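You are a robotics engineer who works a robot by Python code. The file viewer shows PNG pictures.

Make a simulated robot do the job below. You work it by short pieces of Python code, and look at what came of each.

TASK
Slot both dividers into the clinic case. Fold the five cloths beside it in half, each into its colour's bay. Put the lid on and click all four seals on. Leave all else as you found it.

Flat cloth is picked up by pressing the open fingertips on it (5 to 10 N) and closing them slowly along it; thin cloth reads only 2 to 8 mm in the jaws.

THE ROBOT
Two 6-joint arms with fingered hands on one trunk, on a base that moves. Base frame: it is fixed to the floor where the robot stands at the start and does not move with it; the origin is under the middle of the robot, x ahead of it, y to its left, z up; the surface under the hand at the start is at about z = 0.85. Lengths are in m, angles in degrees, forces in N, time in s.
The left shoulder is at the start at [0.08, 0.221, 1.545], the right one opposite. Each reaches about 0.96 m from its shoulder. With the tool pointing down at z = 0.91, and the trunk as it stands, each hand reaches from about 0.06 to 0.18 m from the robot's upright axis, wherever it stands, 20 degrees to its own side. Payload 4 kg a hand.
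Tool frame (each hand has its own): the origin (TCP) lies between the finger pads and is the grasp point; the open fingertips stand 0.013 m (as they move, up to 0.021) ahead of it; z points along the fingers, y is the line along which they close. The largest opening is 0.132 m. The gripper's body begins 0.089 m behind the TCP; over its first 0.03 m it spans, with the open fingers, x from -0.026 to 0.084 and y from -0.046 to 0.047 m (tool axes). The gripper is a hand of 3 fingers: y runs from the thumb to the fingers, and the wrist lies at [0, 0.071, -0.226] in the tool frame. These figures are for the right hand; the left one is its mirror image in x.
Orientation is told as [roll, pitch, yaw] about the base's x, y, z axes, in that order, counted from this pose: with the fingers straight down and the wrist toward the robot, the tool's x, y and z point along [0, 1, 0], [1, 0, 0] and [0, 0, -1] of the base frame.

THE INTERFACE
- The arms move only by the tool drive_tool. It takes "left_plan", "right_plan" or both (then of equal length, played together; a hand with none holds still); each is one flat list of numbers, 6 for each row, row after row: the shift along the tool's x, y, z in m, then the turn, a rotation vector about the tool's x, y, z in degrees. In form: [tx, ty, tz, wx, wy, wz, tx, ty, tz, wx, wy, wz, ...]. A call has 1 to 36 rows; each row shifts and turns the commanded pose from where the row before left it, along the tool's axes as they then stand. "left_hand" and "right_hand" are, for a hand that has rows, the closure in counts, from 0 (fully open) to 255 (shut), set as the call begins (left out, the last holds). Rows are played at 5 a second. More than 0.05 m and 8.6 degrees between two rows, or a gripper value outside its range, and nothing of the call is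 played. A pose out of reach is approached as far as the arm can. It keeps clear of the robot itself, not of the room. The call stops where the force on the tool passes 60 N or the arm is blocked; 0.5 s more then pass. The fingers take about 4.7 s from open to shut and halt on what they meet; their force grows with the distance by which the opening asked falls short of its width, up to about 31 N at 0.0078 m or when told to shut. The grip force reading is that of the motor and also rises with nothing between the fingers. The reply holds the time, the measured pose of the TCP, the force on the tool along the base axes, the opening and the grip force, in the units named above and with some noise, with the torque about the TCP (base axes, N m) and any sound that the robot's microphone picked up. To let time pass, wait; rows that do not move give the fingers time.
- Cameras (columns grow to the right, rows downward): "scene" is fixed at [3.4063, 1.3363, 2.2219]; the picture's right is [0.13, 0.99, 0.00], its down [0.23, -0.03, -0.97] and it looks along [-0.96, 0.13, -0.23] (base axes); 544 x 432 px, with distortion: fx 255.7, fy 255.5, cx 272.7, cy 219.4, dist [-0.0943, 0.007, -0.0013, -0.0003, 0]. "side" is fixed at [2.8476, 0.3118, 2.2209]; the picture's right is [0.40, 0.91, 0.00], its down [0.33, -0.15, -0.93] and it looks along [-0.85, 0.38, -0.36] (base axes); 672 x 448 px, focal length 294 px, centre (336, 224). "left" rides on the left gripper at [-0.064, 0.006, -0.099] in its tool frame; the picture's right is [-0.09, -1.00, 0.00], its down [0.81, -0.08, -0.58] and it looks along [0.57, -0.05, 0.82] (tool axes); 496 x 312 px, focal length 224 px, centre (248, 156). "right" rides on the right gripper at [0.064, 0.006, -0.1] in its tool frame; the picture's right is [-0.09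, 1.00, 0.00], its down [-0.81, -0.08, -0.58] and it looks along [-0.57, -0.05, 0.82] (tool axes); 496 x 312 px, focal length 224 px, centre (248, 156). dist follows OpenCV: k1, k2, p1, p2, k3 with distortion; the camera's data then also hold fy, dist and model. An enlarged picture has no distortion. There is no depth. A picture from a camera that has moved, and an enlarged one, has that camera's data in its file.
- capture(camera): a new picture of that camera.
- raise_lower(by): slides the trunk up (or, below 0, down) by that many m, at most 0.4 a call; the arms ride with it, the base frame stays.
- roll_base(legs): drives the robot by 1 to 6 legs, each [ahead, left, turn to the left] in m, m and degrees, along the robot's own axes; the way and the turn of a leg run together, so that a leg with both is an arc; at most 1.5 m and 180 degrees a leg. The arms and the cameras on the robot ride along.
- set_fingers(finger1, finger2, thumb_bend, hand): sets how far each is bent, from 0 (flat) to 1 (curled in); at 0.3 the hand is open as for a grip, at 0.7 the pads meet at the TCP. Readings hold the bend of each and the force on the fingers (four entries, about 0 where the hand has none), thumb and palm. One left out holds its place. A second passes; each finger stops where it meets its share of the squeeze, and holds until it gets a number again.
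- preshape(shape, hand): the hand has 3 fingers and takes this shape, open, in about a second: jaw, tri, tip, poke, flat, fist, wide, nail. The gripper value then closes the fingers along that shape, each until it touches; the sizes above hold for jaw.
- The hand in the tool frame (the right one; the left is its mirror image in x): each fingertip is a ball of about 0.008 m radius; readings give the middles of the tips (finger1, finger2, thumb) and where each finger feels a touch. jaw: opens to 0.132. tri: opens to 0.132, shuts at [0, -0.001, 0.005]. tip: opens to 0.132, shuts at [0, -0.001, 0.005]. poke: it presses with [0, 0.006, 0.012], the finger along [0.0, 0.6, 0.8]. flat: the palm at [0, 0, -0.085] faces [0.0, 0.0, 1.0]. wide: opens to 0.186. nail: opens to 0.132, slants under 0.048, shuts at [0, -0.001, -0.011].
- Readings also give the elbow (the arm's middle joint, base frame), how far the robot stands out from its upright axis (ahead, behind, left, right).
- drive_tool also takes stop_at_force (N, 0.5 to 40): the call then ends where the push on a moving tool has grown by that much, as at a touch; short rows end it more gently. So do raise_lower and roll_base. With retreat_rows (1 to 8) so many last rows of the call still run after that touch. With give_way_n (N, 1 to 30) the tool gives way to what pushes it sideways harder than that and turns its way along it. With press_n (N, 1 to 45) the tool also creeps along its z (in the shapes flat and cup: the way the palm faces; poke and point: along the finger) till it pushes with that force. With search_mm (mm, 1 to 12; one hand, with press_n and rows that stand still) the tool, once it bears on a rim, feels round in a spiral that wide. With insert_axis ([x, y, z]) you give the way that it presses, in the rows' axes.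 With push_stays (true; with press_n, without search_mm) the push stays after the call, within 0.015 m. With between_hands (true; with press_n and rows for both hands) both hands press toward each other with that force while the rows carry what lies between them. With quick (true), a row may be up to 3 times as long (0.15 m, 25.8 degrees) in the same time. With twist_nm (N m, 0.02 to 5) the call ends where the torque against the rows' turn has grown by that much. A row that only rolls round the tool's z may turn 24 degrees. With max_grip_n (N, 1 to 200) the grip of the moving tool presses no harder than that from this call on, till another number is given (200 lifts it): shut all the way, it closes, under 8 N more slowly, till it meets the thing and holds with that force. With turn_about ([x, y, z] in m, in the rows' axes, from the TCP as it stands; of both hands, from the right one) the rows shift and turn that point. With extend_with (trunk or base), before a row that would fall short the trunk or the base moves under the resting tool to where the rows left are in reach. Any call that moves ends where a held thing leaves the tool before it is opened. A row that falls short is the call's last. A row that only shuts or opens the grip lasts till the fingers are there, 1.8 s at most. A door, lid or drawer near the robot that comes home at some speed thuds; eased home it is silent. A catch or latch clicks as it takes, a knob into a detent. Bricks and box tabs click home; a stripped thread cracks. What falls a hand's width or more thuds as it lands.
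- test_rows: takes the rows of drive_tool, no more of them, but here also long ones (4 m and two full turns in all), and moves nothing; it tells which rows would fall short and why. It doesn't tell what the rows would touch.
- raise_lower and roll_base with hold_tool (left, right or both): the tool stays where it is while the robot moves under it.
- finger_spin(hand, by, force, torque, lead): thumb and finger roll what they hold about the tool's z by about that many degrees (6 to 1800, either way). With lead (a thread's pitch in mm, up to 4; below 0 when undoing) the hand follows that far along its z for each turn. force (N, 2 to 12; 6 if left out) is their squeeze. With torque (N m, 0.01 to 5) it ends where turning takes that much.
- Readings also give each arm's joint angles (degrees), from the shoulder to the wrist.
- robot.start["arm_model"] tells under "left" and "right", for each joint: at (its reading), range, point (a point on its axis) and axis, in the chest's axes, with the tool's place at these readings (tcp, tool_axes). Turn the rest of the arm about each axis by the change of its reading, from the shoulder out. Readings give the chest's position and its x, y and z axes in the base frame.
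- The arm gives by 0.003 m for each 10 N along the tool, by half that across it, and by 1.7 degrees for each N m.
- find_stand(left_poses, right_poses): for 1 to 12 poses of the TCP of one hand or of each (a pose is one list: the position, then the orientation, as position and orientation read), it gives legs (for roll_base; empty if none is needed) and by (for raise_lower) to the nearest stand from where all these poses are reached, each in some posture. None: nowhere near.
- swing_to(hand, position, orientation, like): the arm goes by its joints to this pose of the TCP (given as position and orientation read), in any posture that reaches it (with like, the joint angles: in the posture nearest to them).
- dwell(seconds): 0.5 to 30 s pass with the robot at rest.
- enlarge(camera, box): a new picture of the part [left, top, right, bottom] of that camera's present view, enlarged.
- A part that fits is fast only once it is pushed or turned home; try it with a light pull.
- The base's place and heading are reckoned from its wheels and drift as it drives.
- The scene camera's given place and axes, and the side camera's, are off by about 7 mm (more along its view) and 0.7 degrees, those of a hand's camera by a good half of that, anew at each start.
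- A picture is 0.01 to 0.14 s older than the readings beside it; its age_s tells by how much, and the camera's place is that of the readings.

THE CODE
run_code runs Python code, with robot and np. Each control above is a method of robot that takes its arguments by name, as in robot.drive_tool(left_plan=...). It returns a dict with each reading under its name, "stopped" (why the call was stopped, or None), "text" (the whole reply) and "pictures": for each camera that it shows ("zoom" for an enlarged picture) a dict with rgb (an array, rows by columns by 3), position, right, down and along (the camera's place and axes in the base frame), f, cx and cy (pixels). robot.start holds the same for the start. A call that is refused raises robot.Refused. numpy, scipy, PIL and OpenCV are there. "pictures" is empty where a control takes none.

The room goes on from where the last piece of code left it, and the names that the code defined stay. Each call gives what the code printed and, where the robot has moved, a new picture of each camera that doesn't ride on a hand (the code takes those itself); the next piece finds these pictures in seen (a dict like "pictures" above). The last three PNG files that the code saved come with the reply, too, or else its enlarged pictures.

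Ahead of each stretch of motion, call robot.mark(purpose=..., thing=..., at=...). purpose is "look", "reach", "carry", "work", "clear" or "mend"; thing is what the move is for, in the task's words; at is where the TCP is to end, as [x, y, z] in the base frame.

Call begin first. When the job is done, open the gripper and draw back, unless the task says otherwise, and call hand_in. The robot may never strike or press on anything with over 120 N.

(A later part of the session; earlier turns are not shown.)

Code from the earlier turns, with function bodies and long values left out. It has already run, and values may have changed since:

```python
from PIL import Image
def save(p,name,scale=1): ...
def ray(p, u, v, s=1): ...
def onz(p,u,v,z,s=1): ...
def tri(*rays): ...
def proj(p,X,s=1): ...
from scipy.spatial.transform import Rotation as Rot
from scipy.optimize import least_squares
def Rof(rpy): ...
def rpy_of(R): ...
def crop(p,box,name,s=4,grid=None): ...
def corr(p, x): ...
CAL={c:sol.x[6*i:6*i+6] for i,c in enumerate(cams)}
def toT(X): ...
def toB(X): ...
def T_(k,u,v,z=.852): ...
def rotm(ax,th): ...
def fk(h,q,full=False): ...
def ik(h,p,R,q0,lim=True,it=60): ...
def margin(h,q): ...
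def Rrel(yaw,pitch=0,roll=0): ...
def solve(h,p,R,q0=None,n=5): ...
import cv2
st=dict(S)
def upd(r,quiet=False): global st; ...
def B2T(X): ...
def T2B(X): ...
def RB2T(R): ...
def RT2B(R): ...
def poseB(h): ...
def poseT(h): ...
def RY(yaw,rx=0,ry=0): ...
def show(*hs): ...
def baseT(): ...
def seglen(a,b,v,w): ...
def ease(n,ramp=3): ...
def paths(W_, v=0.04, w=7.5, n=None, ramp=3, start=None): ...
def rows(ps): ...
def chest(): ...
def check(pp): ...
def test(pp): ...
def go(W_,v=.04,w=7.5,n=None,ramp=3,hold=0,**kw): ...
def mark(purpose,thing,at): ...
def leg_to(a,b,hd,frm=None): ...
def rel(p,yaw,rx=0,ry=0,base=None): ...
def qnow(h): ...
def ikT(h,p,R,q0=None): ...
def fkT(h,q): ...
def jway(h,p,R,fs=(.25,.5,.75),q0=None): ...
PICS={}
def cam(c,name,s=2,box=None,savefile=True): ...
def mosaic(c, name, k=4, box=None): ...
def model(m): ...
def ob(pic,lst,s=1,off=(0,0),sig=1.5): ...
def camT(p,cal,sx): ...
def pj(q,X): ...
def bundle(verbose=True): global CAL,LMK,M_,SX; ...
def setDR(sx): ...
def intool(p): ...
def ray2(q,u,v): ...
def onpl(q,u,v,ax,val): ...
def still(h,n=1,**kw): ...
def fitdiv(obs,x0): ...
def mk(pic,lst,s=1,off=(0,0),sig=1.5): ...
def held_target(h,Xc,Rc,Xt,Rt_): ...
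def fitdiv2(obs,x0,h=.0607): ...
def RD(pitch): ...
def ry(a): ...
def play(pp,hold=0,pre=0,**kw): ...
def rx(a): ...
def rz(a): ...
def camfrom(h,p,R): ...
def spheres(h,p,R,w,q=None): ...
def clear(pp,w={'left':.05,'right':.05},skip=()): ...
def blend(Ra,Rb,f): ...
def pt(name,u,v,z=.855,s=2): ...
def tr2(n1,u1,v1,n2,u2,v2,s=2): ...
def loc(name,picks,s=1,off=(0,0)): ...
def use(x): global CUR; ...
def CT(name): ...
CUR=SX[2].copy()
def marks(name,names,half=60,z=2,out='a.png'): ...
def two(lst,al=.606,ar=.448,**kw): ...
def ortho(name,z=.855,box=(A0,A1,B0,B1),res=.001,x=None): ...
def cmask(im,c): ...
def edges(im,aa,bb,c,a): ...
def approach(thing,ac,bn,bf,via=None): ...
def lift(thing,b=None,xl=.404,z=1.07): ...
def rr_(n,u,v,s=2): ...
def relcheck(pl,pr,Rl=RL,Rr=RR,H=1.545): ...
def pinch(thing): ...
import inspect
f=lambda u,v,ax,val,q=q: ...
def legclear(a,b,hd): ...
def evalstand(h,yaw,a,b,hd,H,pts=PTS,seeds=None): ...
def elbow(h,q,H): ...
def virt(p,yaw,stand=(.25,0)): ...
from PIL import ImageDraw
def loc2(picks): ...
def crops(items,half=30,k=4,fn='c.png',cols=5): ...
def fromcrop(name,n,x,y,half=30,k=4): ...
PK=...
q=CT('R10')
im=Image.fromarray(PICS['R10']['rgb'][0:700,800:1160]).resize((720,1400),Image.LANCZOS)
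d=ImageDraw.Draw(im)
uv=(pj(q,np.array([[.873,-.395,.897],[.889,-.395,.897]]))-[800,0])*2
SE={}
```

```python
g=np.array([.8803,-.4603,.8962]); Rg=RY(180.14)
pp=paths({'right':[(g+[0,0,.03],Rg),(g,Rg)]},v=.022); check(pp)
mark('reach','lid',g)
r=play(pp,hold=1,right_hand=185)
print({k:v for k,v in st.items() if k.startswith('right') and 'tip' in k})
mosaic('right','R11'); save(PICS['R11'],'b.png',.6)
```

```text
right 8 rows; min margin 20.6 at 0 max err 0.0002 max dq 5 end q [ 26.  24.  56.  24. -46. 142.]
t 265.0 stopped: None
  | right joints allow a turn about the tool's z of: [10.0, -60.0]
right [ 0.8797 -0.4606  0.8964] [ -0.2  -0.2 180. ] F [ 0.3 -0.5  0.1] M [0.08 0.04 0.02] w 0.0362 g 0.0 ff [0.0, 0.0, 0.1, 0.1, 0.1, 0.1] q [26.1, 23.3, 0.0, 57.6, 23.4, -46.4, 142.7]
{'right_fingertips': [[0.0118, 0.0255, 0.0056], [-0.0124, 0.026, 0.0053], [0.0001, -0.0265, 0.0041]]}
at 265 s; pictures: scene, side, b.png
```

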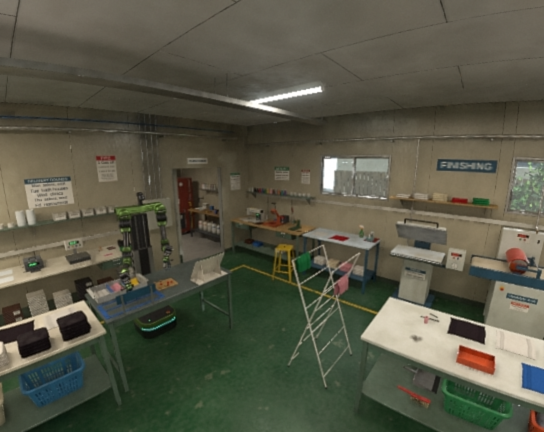

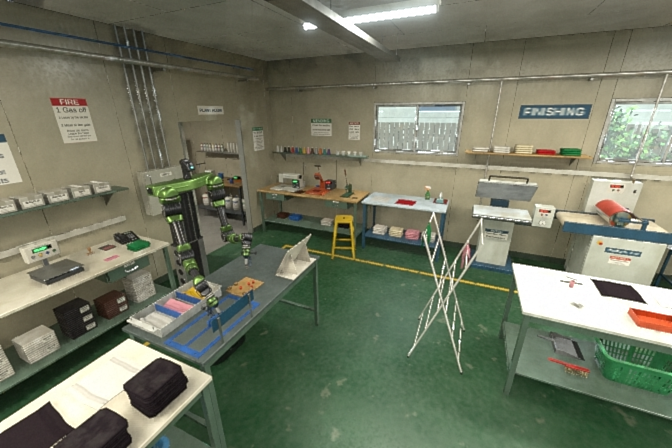

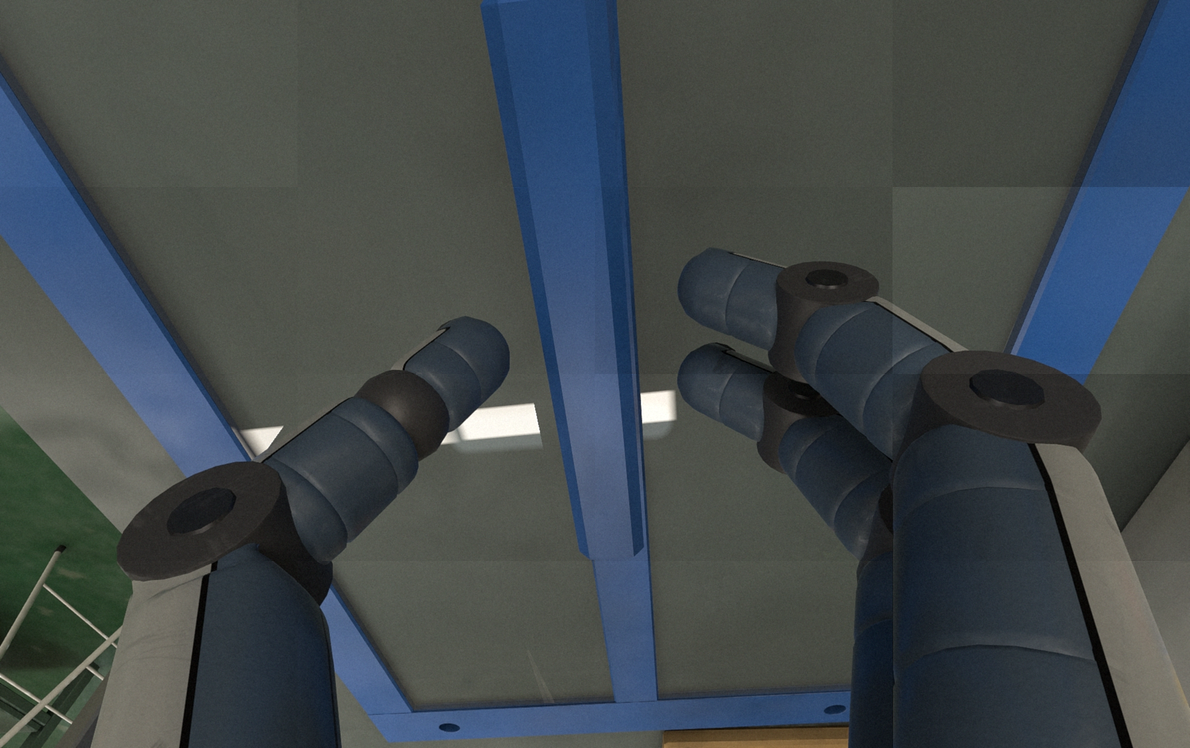

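```python
X1=tri(rr_('R10',(800+(1400*0+720-380)/2),1100/2,1),rr_('R11',582,553,.6)); X2=tri(rr_('R10',800+(720-257)/2,1087/2,1),rr_('R11',643,549,.6)); print(X1,X2)
print('ends',pt('R11',482,6,.8965,.6),pt('R11',582,553,.8965,.6),pt('R11',643,549,.8965,.6))
if abs((X1[0][2]+X2[0][2])/2-.8965)<.003:
    still('right',4,right_hand=255); print(st['right_fingertips'])
    mosaic('right','R12'); mosaic('left','L12'); crops([('R12','holeLF'),('R12','holeLN'),('R12','lidLF'),('L12','holeLF'),('L12','holeLN')])
```

```text
(array([ 0.8883, -0.3979,  0.8986]), [0.0003, 0.0003]) (array([ 0.8712, -0.3987,  0.8991]), [0.0002, 0.0002])
ends [ 0.8891 -0.5244] [ 0.8883 -0.395 ] [ 0.8709 -0.3953]
t 267.6 stopped: None
  | right joints allow a turn about the tool's z of: [10.0, -60.0]
right [ 0.8795 -0.4603  0.8956] [ -0.2  -0.3 180. ] F [1.7 0.3 0. ] M [0.   0.11 0.02] w 0.0145 g 31.3 ff [12.9, 14.4, 0.1, 0.1, 28.6, 0.0] q [26.1, 23.3, 0.0, 57.6, 23.3, -46.6, 142.8]
[[0.0122, 0.0149, 0.0042], [-0.0118, 0.0131, 0.0052], [-0.0002, -0.0144, 0.0023]]
at 268 s; pictures: scene, side, c.png
```

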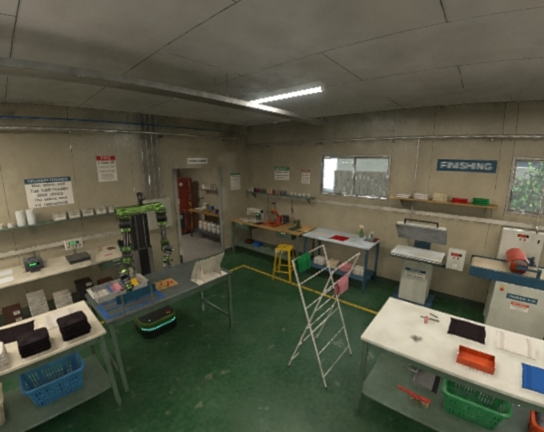

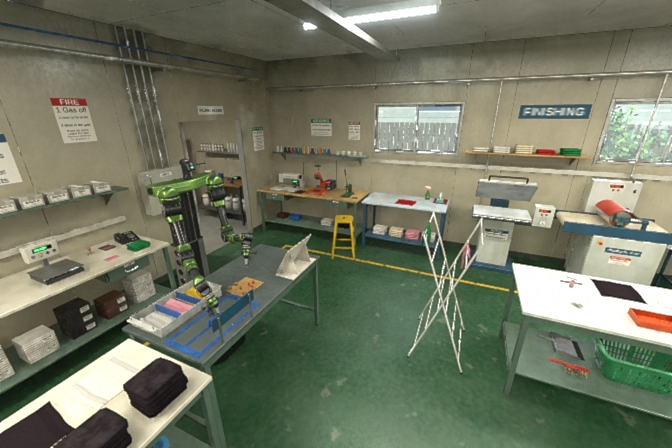

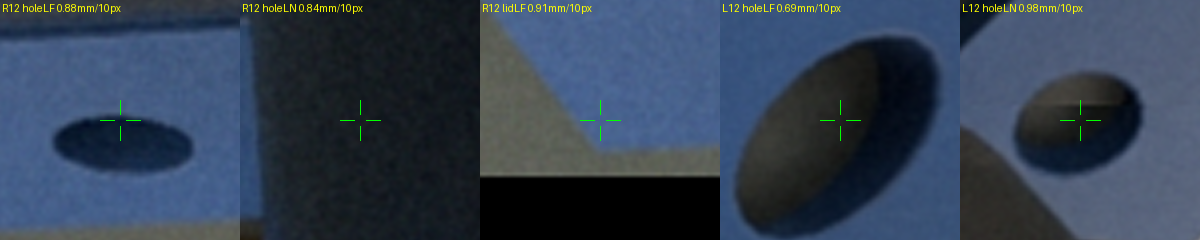

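```python
p0,R0=poseT('right'); GP0=(p0.copy(),R0.copy())
mark('carry','lid',[.526,-.4608,.962])
pp=paths({'right':[(p0+[0,0,.03],R0),(p0+[-.012,0,.118],R0)]},v=.014,ramp=4); check(pp); play(pp)
print(st['right_fingertips'])
mosaic('left','L12'); save(PICS['L12'],'a.png',.6); cam('side','S1',2,box=[150,270,270,350])
```

```text
right 35 rows; min margin 5.6 at 4 max err 0.0531 max dq 162 end q [ 26.  20.  82.  18. -67. 151.]
t 269.1 stopped: None
  | right hand out of reach, approached as far as the arm can: row 5 (row 5: joint 6 at its end (1 is at the shoulder); short by 0.001 m and 4.0 degrees)
  | right joints allow a turn about the tool's z of: [0.0, -80.0]
right [ 0.8785 -0.4622  0.8957] [ -0.5   0.  161.9] F [-0.7 -2.6 -1.4] M [0.12 0.19 0.59] w 0.0145 g 30.9 ff [12.3, 20.9, 0.0, 0.1, 32.3, 0.0] q [24.0, 21.7, 0.0, 60.0, 6.6, -41.8, 170.6]
[[0.0116, 0.0124, 0.004], [-0.0126, 0.0145, 0.0058], [-0.0002, -0.0144, 0.0023]]
at 269 s; pictures: scene, side, a.png, S1.png
```

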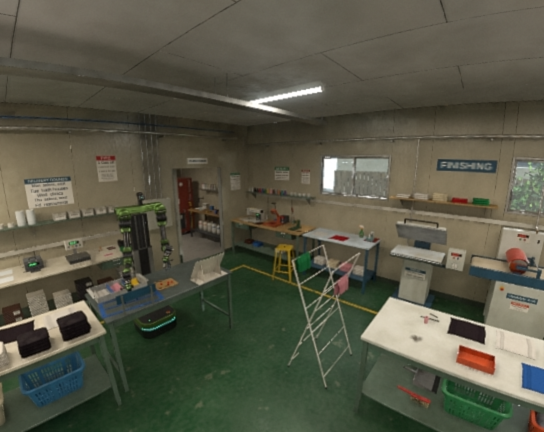

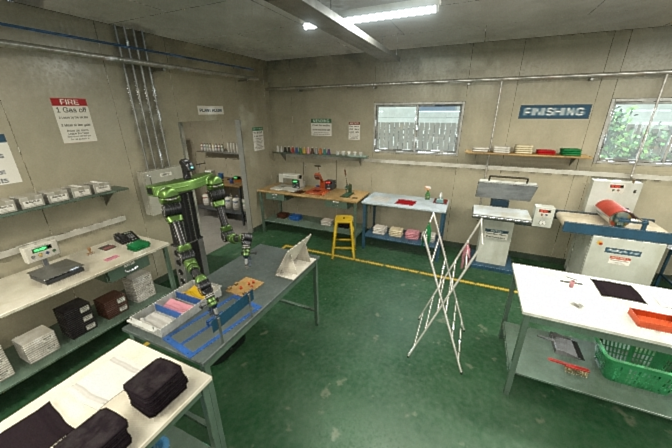

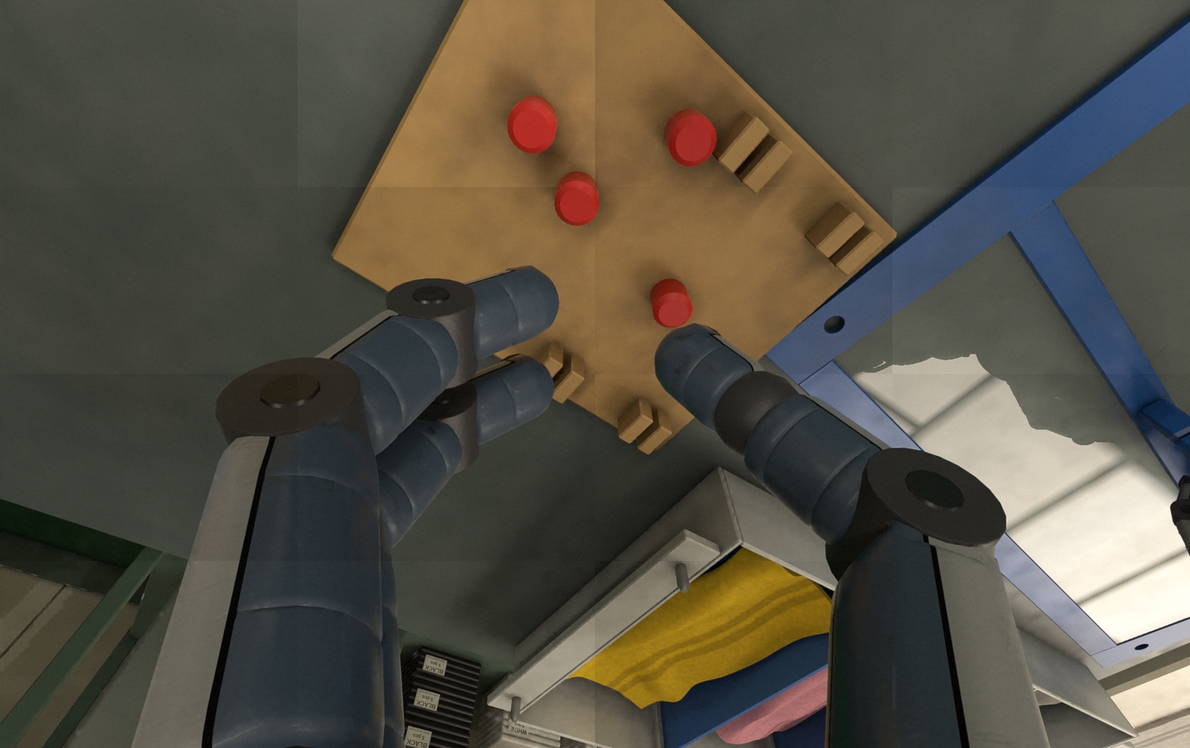

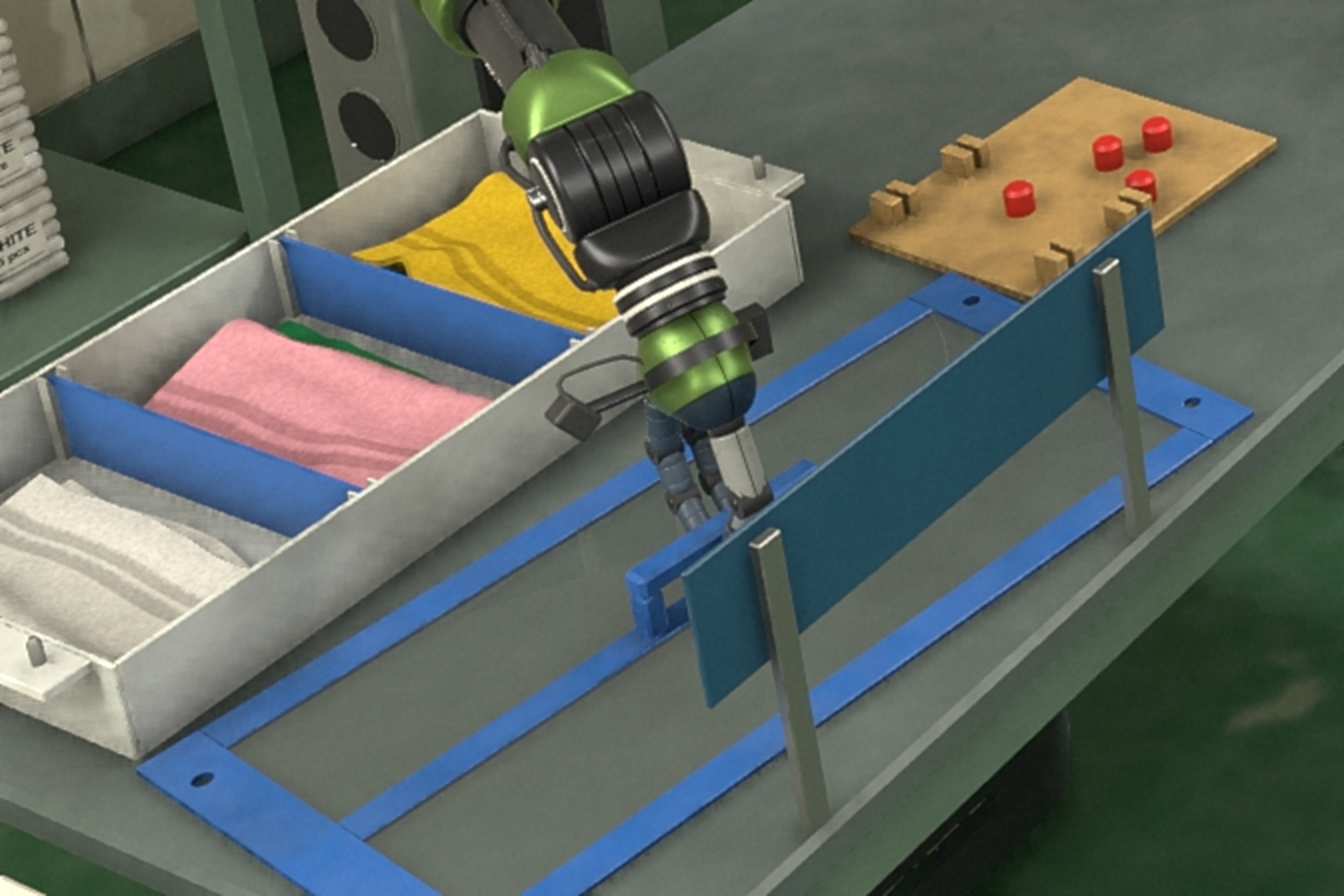

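```python
import types,builtins
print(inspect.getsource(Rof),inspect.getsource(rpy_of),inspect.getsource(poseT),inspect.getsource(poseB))
G=globals(); used={}
def names(co):
    import dis
    s={i.argval for i in dis.get_instructions(co) if i.opname=='LOAD_GLOBAL'}
    for c_ in co.co_consts:
        if isinstance(c_,types.CodeType): s|=names(c_)
    return s
for k_,v_ in list(G.items()):
    if isinstance(v_,types.FunctionType) and v_.__globals__ is G:
        for nm in names(v_.__code__):
            if nm in G and not callable(G[nm]) and not isinstance(G[nm],types.ModuleType): used.setdefault(nm,[]).append(k_)
for k_,v_ in used.items(): print(k_,type(G[k_]).__name__,v_[:6])
```

```text
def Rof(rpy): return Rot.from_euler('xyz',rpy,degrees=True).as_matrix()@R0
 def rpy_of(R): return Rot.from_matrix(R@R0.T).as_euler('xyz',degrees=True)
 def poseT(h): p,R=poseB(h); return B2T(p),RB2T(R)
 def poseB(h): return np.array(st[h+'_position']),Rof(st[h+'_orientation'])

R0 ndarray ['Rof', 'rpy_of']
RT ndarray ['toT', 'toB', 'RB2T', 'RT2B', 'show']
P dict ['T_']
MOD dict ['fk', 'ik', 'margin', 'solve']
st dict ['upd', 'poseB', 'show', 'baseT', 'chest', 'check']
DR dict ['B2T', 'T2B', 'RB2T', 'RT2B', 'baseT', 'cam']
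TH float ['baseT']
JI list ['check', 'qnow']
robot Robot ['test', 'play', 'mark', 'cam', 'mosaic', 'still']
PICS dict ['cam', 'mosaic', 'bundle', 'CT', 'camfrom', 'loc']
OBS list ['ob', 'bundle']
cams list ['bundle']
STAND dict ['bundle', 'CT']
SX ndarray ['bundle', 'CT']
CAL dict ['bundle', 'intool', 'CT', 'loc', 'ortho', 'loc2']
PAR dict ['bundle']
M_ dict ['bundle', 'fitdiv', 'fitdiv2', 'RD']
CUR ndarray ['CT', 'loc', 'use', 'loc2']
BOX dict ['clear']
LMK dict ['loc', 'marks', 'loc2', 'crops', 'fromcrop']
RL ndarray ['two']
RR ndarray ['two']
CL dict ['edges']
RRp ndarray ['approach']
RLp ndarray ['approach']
at 269 s; pictures: none, as the robot has not moved
```

```python
R0=np.array([[0.,1,0],[1,0,0],[0,0,-1]]); print(Rof([0,0,0])); show()
def okpath(pp,minm=5,maxturn=130):
    assert np.allclose(R0,[[0,1,0],[1,0,0],[0,0,-1]])
    c,C=chest(); good=True
    for h in pp:
        q=qnow(h); pf,Rf=fk(h,q)
        assert np.linalg.norm(c+C@pf-T2B(pp[h][0][0]))<.012 and np.degrees(Rot.from_matrix((C@Rf).T@RT2B(pp[h][0][1])).magnitude())<4,'start pose'
        ms=[];es=[];dq=0
        for p,R in pp[h][1:]:
            q2,e=ik(h,C.T@(T2B(p)-c),C.T@RT2B(R),q,lim=False); dq=max(dq,np.abs(q2-q).max()); q=q2; ms.append(margin(h,q)); es.append(e)
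        turn=np.degrees(Rot.from_matrix(pp[h][0][1].T@pp[h][-1][1]).magnitude())
        print(h,len(ms),'rows; margin %.1f'%min(ms),'err %.4f dq %.0f turn %.1f'%(max(es),dq,turn),q.round())
        good&=min(ms)>minm and max(es)<.001 and dq<20 and turn<maxturn and len(ms)<=36
    assert good,'bad path'
def splay(pp,minm=5,maxturn=130,**kw): okpath(pp,minm,maxturn); return play(pp,**kw)
mosaic('left','L12'); mosaic('right','R12'); save(PICS['R12'],'b.png',.6)
cam('side','S3',2,box=[140,318,200,358]); cam('side','S4',2,box=[215,280,275,320],savefile=False)
crops([('L12',n) for n in('pinLF','pinLN','flLF','ctLF','cbLF')]+[('S3',n) for n in('pinRF','flRF','ctRF','cbRF')]+[('S4','pinLF')])
```

```text
[[ 0.  1.  0.]
 [ 1.  0.  0.]
 [ 0.  0. -1.]]
left [ 0.8041 -0.002   1.0392] [  0.    0.  119.3] F [1.7 1.8 1.4] M [-0.28  0.3  -0.09] w 0.023 g 0.1 ff [0.0, 0.0, 0.1, 0.1, 0.0, 0.0] q [-19.3, 11.1, 0.0, 99.0, 25.5, -78.7, 140.9]
right [ 0.8785 -0.4622  0.8957] [ -0.5   0.  161.9] F [-0.7 -2.6 -1.4] M [0.12 0.19 0.59] w 0.0145 g 30.9 ff [12.3, 20.9, 0.0, 0.1, 32.3, 0.0] q [24.0, 21.7, 0.0, 60.0, 6.6, -41.8, 170.6]
at 269 s; pictures: b.png, S3.png, c.png
```

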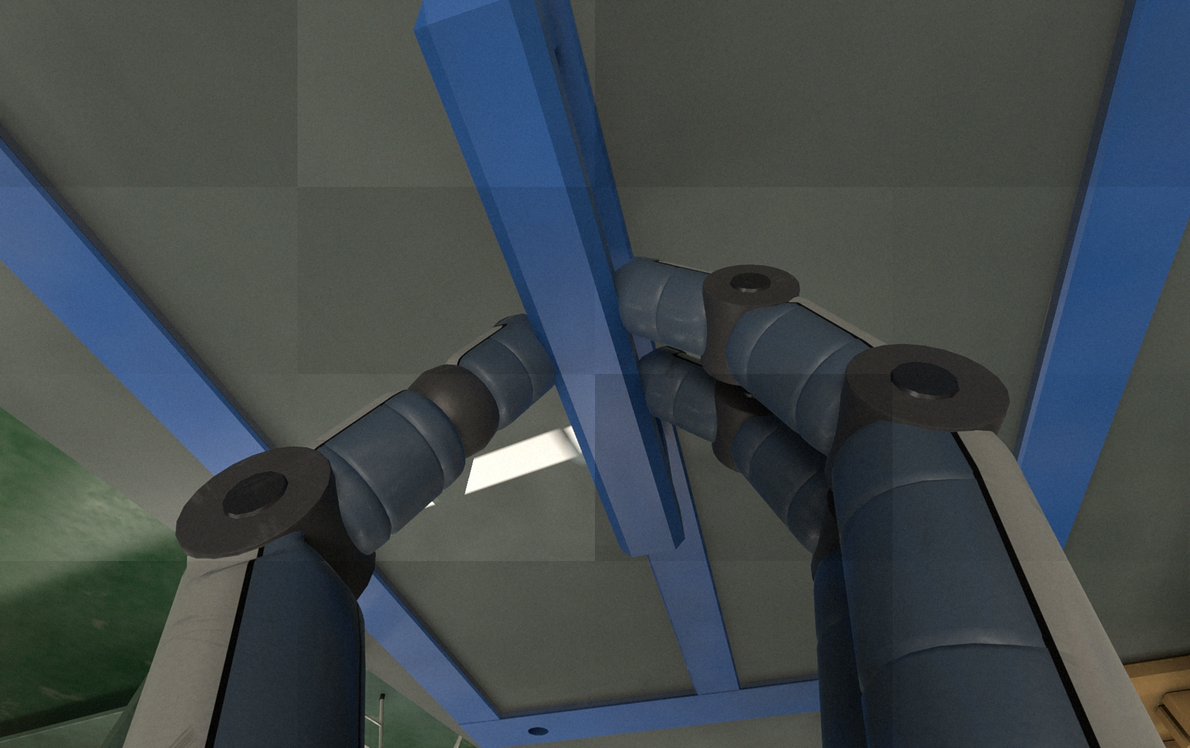

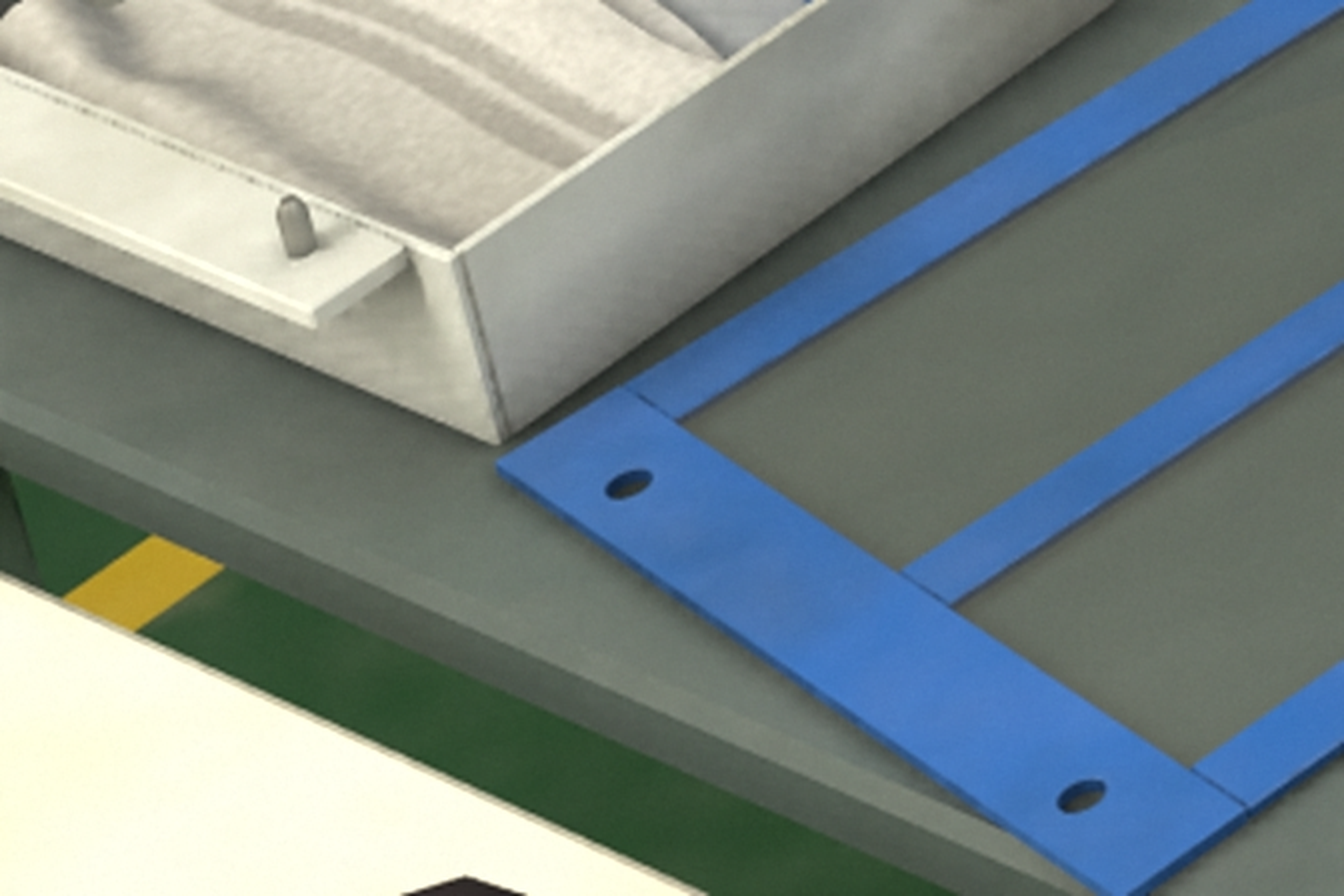

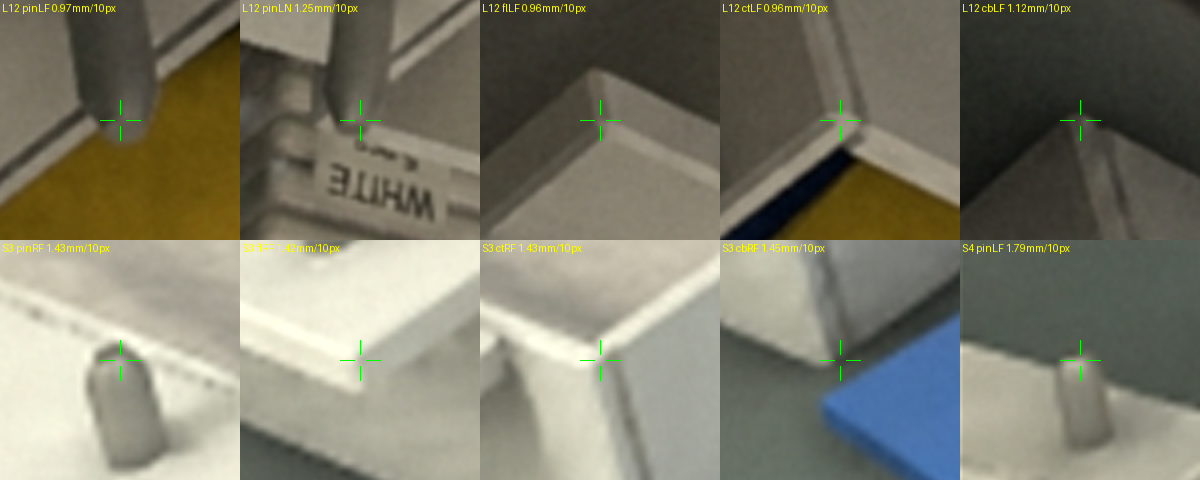

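```python
print('holes',pt('S3',629,484,.854),pt('S3',1081,796,.854),pt('L12',834,324,.854,.6))
pg=np.array([.8797,-.4605,.8958]); Rg=RY(180.14)
pp=paths({'right':[(pg+[0,0,.002],RY(178)),(pg+[-.002,0,.025],Rg),(pg+[-.012,0,.118],Rg)]},v=.014,w=3,ramp=4)
mark('mend','lid',pg+[-.012,0,.118])
splay(pp,maxturn=25)
print(st['right_fingertips'])
mosaic('left','L12'); save(PICS['L12'],'a.png',.6); mosaic('right','R12'); save(PICS['R12'],'b.png',.6); cam('side','S1',2,box=[150,270,270,350])
```

```text
holes [ 0.7311 -0.7195] [ 0.9488 -0.7502] [ 0.8089 -0.174 ]
right 17 rows; margin 2.0 err 0.0001 dq 5 turn 18.3 [ 26.  20.  82.  18. -66. 151.]
Traceback (most recent call last):
  File "code135", line 5, in <module>
    splay(pp,maxturn=25)
    ~~~~~^^^^^^^^^^^^^^^
  File "code134", line 15, in splay
    def splay(pp,minm=5,maxturn=130,**kw): okpath(pp,minm,maxturn); return play(pp,**kw)
                                           ~~~~~~^^^^^^^^^^^^^^^^^
  File "code134", line 14, in okpath
    assert good,'bad path'
           ^^^^
AssertionError: bad path
at 269 s; pictures: none, as the robot has not moved
```

```python
splay(pp,minm=1,maxturn=25)
print(st['right_fingertips'])
mosaic('left','L12'); save(PICS['L12'],'a.png',.6); mosaic('right','R12'); save(PICS['R12'],'b.png',.6); cam('side','S1',2,box=[150,270,270,350])
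```

```text
right 17 rows; margin 2.0 err 0.0001 dq 5 turn 18.3 [ 26.  20.  82.  18. -66. 151.]
t 272.9 stopped: None
  | right joints allow a turn about the tool's z of: [10.0, -100.0]
right [ 0.8685 -0.459   1.0156] [  0.1  -0.  179.2] F [ 0.5 -0.3 -6.9] M [0.05 0.05 0.  ] w 0.0145 g 30.6 ff [13.3, 15.6, 0.1, 0.1, 28.8, 0.0] q [26.3, 19.3, 0.0, 83.7, 17.6, -66.6, 152.5]
[[0.0124, 0.0133, 0.0047], [-0.0116, 0.0129, 0.0052], [-0.0002, -0.0144, 0.0023]]
at 273 s; pictures: scene, side, a.png, b.png, S1.png
```

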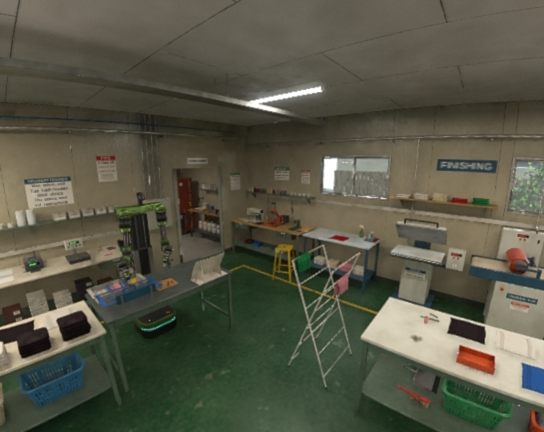

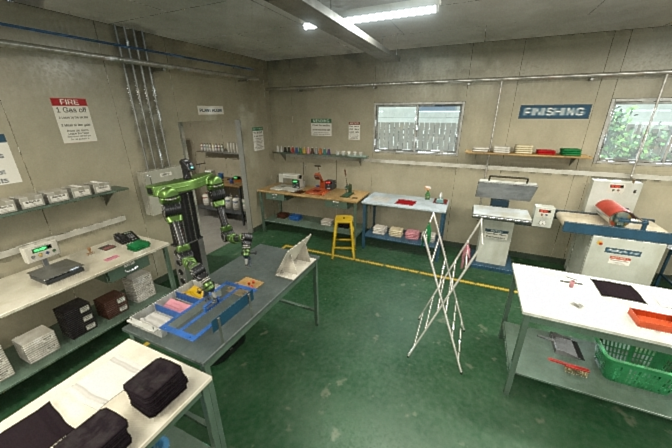

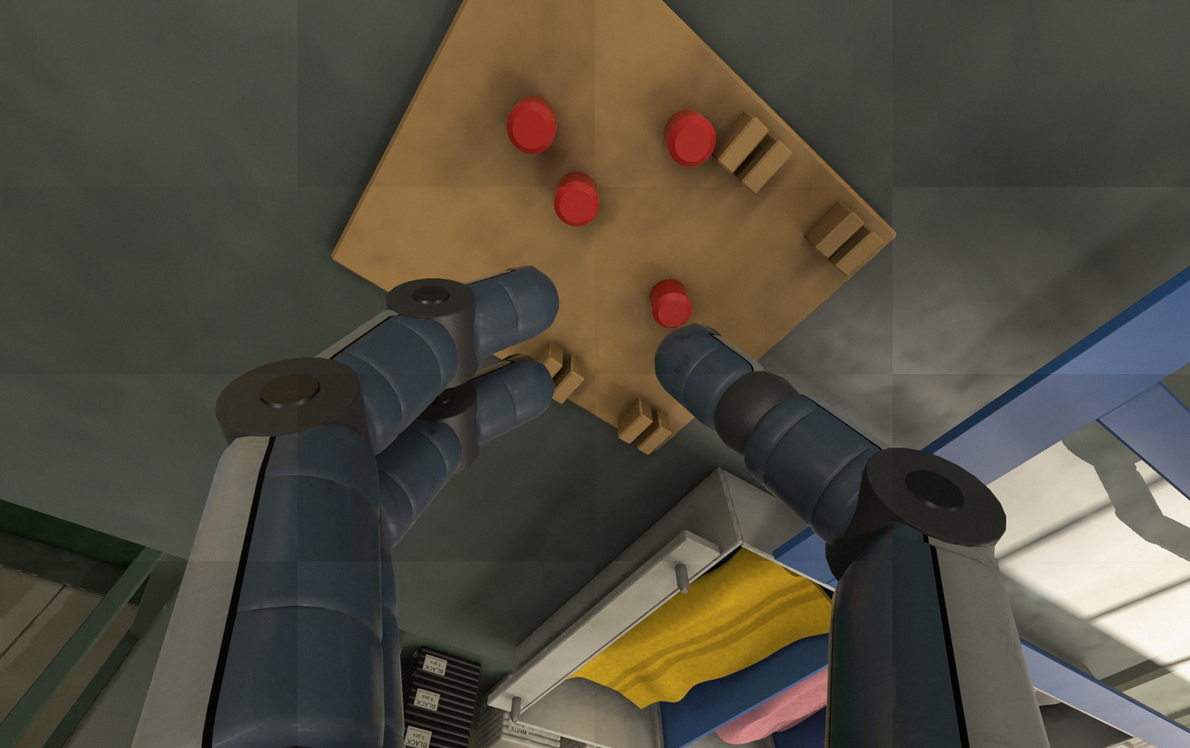

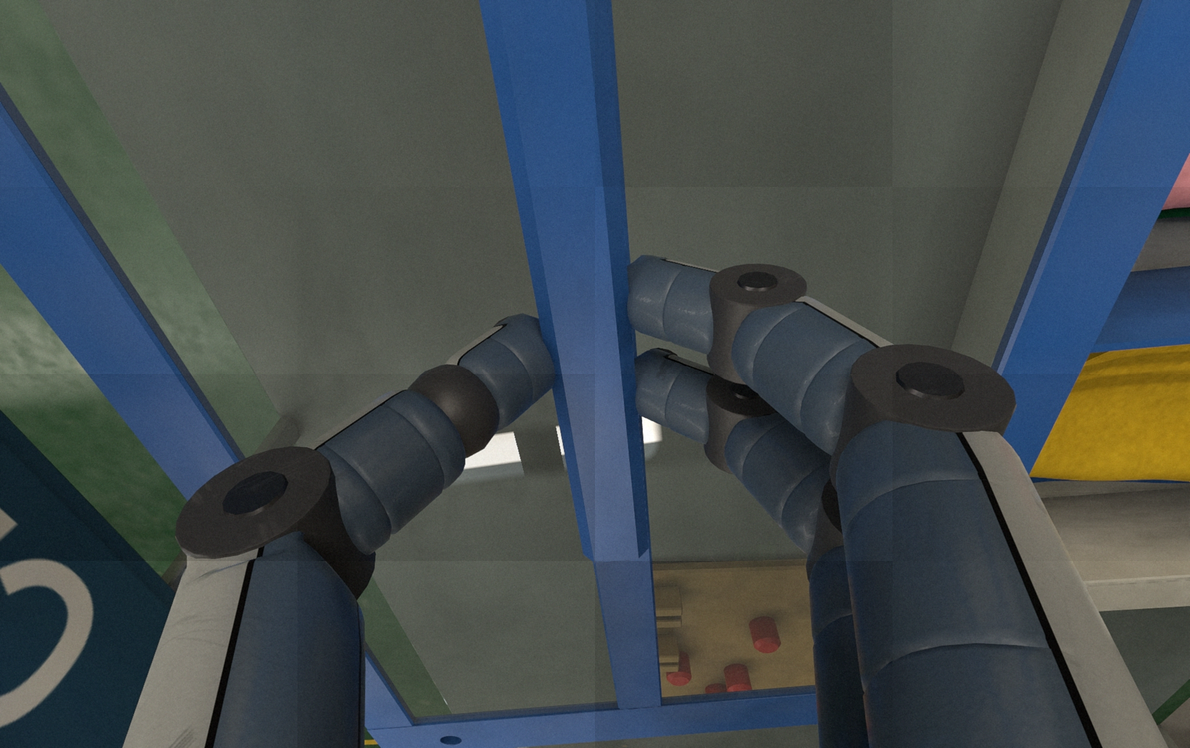

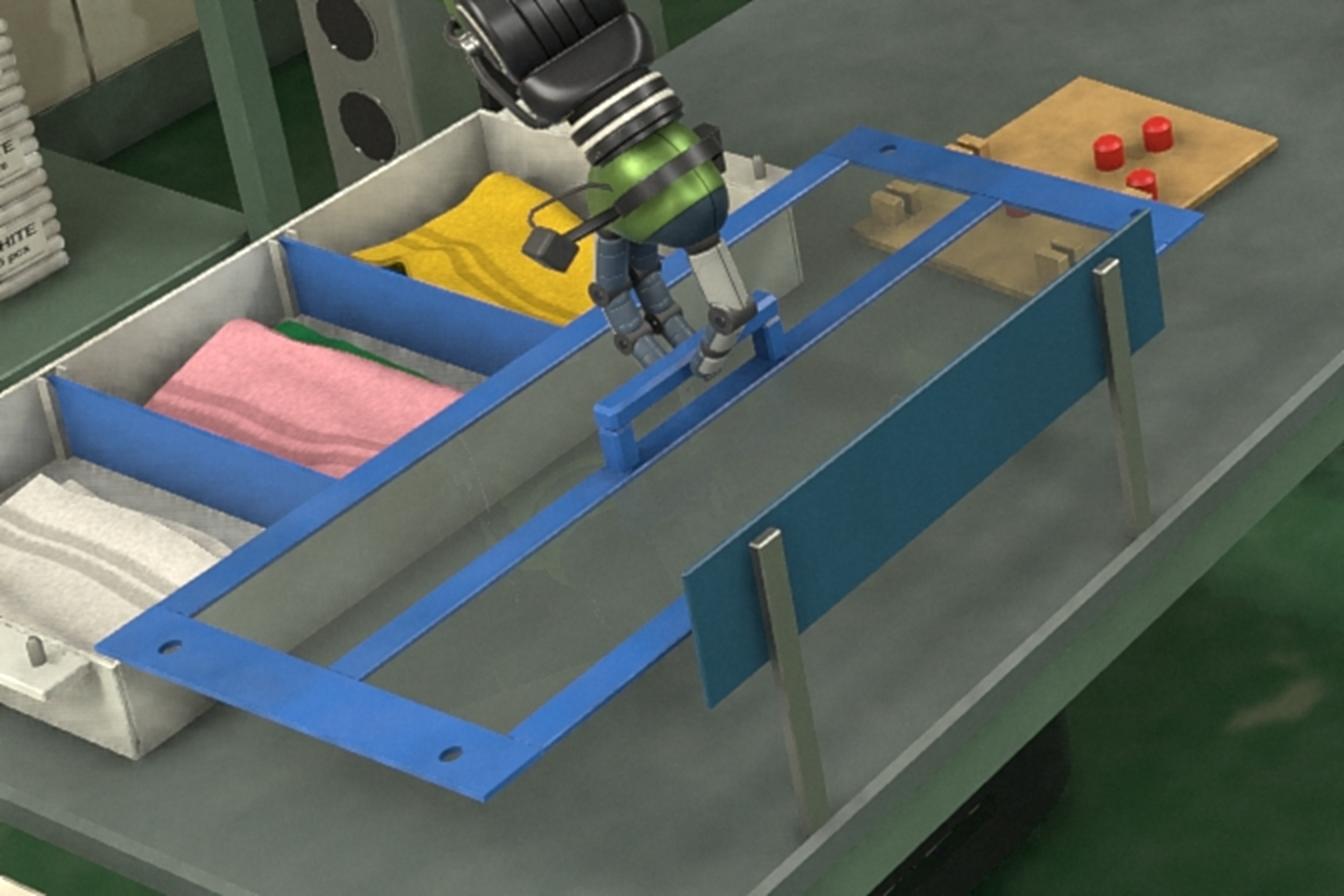

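```python
LM={'hole'+s+n:np.array([(.110 if n=='F' else -.110),(.2755 if s=='L' else -.2755),0]) for s in'LR' for n in'NF'}
LM.update({'lid'+s+n:np.array([(.1515 if n=='F' else -.1515),(.291 if s=='L' else -.291),0]) for s in'LR' for n in'NF'})
LM['grip']=np.array([0,0,.038])
def fitlid(picks,x0=None,gs=.002):
    ph,Rh=poseT('right')
    def res_(x):
        Rm=Rot.from_euler('xyz',x[3:],degrees=True).as_matrix(); r=[]
        for name,n,u,v,s in picks:
            q=CT(name); X=x[:3]+Rm@LM[n]; dep=(X-q['position'])@q['along']
            r.append((pj(q,X)-[(u+.5)/s,(v+.5)/s])*dep/q['f']*1000)
        return np.concatenate(r+[(x[:3]+Rm@LM['grip']-(ph+Rh@[0,-.0005,.004]))/gs])
    so=least_squares(res_,np.r_[ph-[0,0,.042],0,0,0] if x0 is None else x0); x=so.x
    print('lid',x[:3].round(4),'rpy',x[3:].round(2),'res mm',so.fun[:-3].round(1).reshape(-1,2).tolist(),'grip',(so.fun[-3:]*gs).round(4))
    return x[:3],Rot.from_euler('xyz',x[3:],degrees=True).as_matrix()
PKL=[('S1','holeRN',170,647,2),('S1','holeRF',450,753,2),('S1','holeLN',888,149,2),('S1','lidRN',96,648,2),('S1','lidRF',483,794,2),('S1','lidLN',858,127,2),('S1','lidLF',1204,214,2),('R12','holeLF',451,740,.6),('L12','lidLN',778,556,.6)]
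Xl,Rl_=fitlid(PKL)
crops([(p_[0],Xl+Rl_@LM[p_[1]]) for p_ in PKL])
```

```text
lid [ 0.8707 -0.4594  0.9741] rpy [ 0.27 -2.07 -0.16] res mm [[0.1, 0.7], [0.6, 0.0], [0.3, 0.6], [-0.8, -0.5], [-0.1, -0.1], [1.1, 0.4], [-0.4, -0.8], [-0.7, -0.7], [-1.0, 1.5]] grip [ 0.0003 -0.0006  0.0005]
at 273 s; pictures: c.png
```

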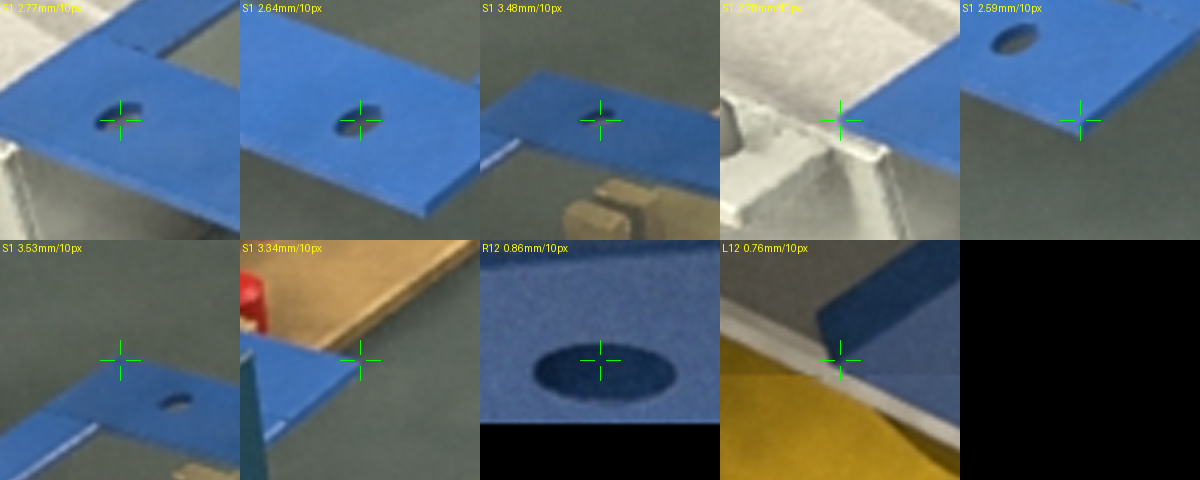

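```python
CC=np.array([.526,-.4608]); Rcase=rz(.24)
pt_,Rt_=held_target('right',Xl,Rl_,np.r_[CC,.946],Rcase); ph,Rh=poseT('right'); print(pt_,rpy_of(Rt_))
pp=paths({'right':[(np.r_[pt_[:2]+(ph-pt_)[:2]*.15,ph[2]-.004],Rt_),(pt_,Rt_)]},v=.028,ramp=6)
mark('carry','lid',pt_-[0,0,.026])
splay(pp,maxturn=10,hold=2)
mosaic('left','L13'); save(PICS['L13'],'a.png',.6); mosaic('right','R13'); save(PICS['R13'],'b.png',.6); cam('side','S1',2,box=[120,268,232,343])
```

```text
[ 0.5253 -0.4602  0.9876] [  0.3905  -2.0693 179.5677]
right 17 rows; margin 19.6 err 0.0001 dq 5 turn 2.1 [ 62. -19. 122.  33. -83. 120.]
t 277.5 stopped: None
  | right joints allow a turn about the tool's z of: [40.0, -40.0]
right [ 0.5256 -0.461   0.9874] [  0.5  -2.  179.5] F [ 1.  -0.4 -6.2] M [0.05 0.16 0.02] w 0.0145 g 31.0 ff [13.3, 15.2, 0.1, 0.0, 28.6, 0.0] q [62.7, -19.3, 0.0, 121.9, 33.2, -83.5, 119.1]
at 277 s; pictures: scene, side, a.png, b.png, S1.png
```

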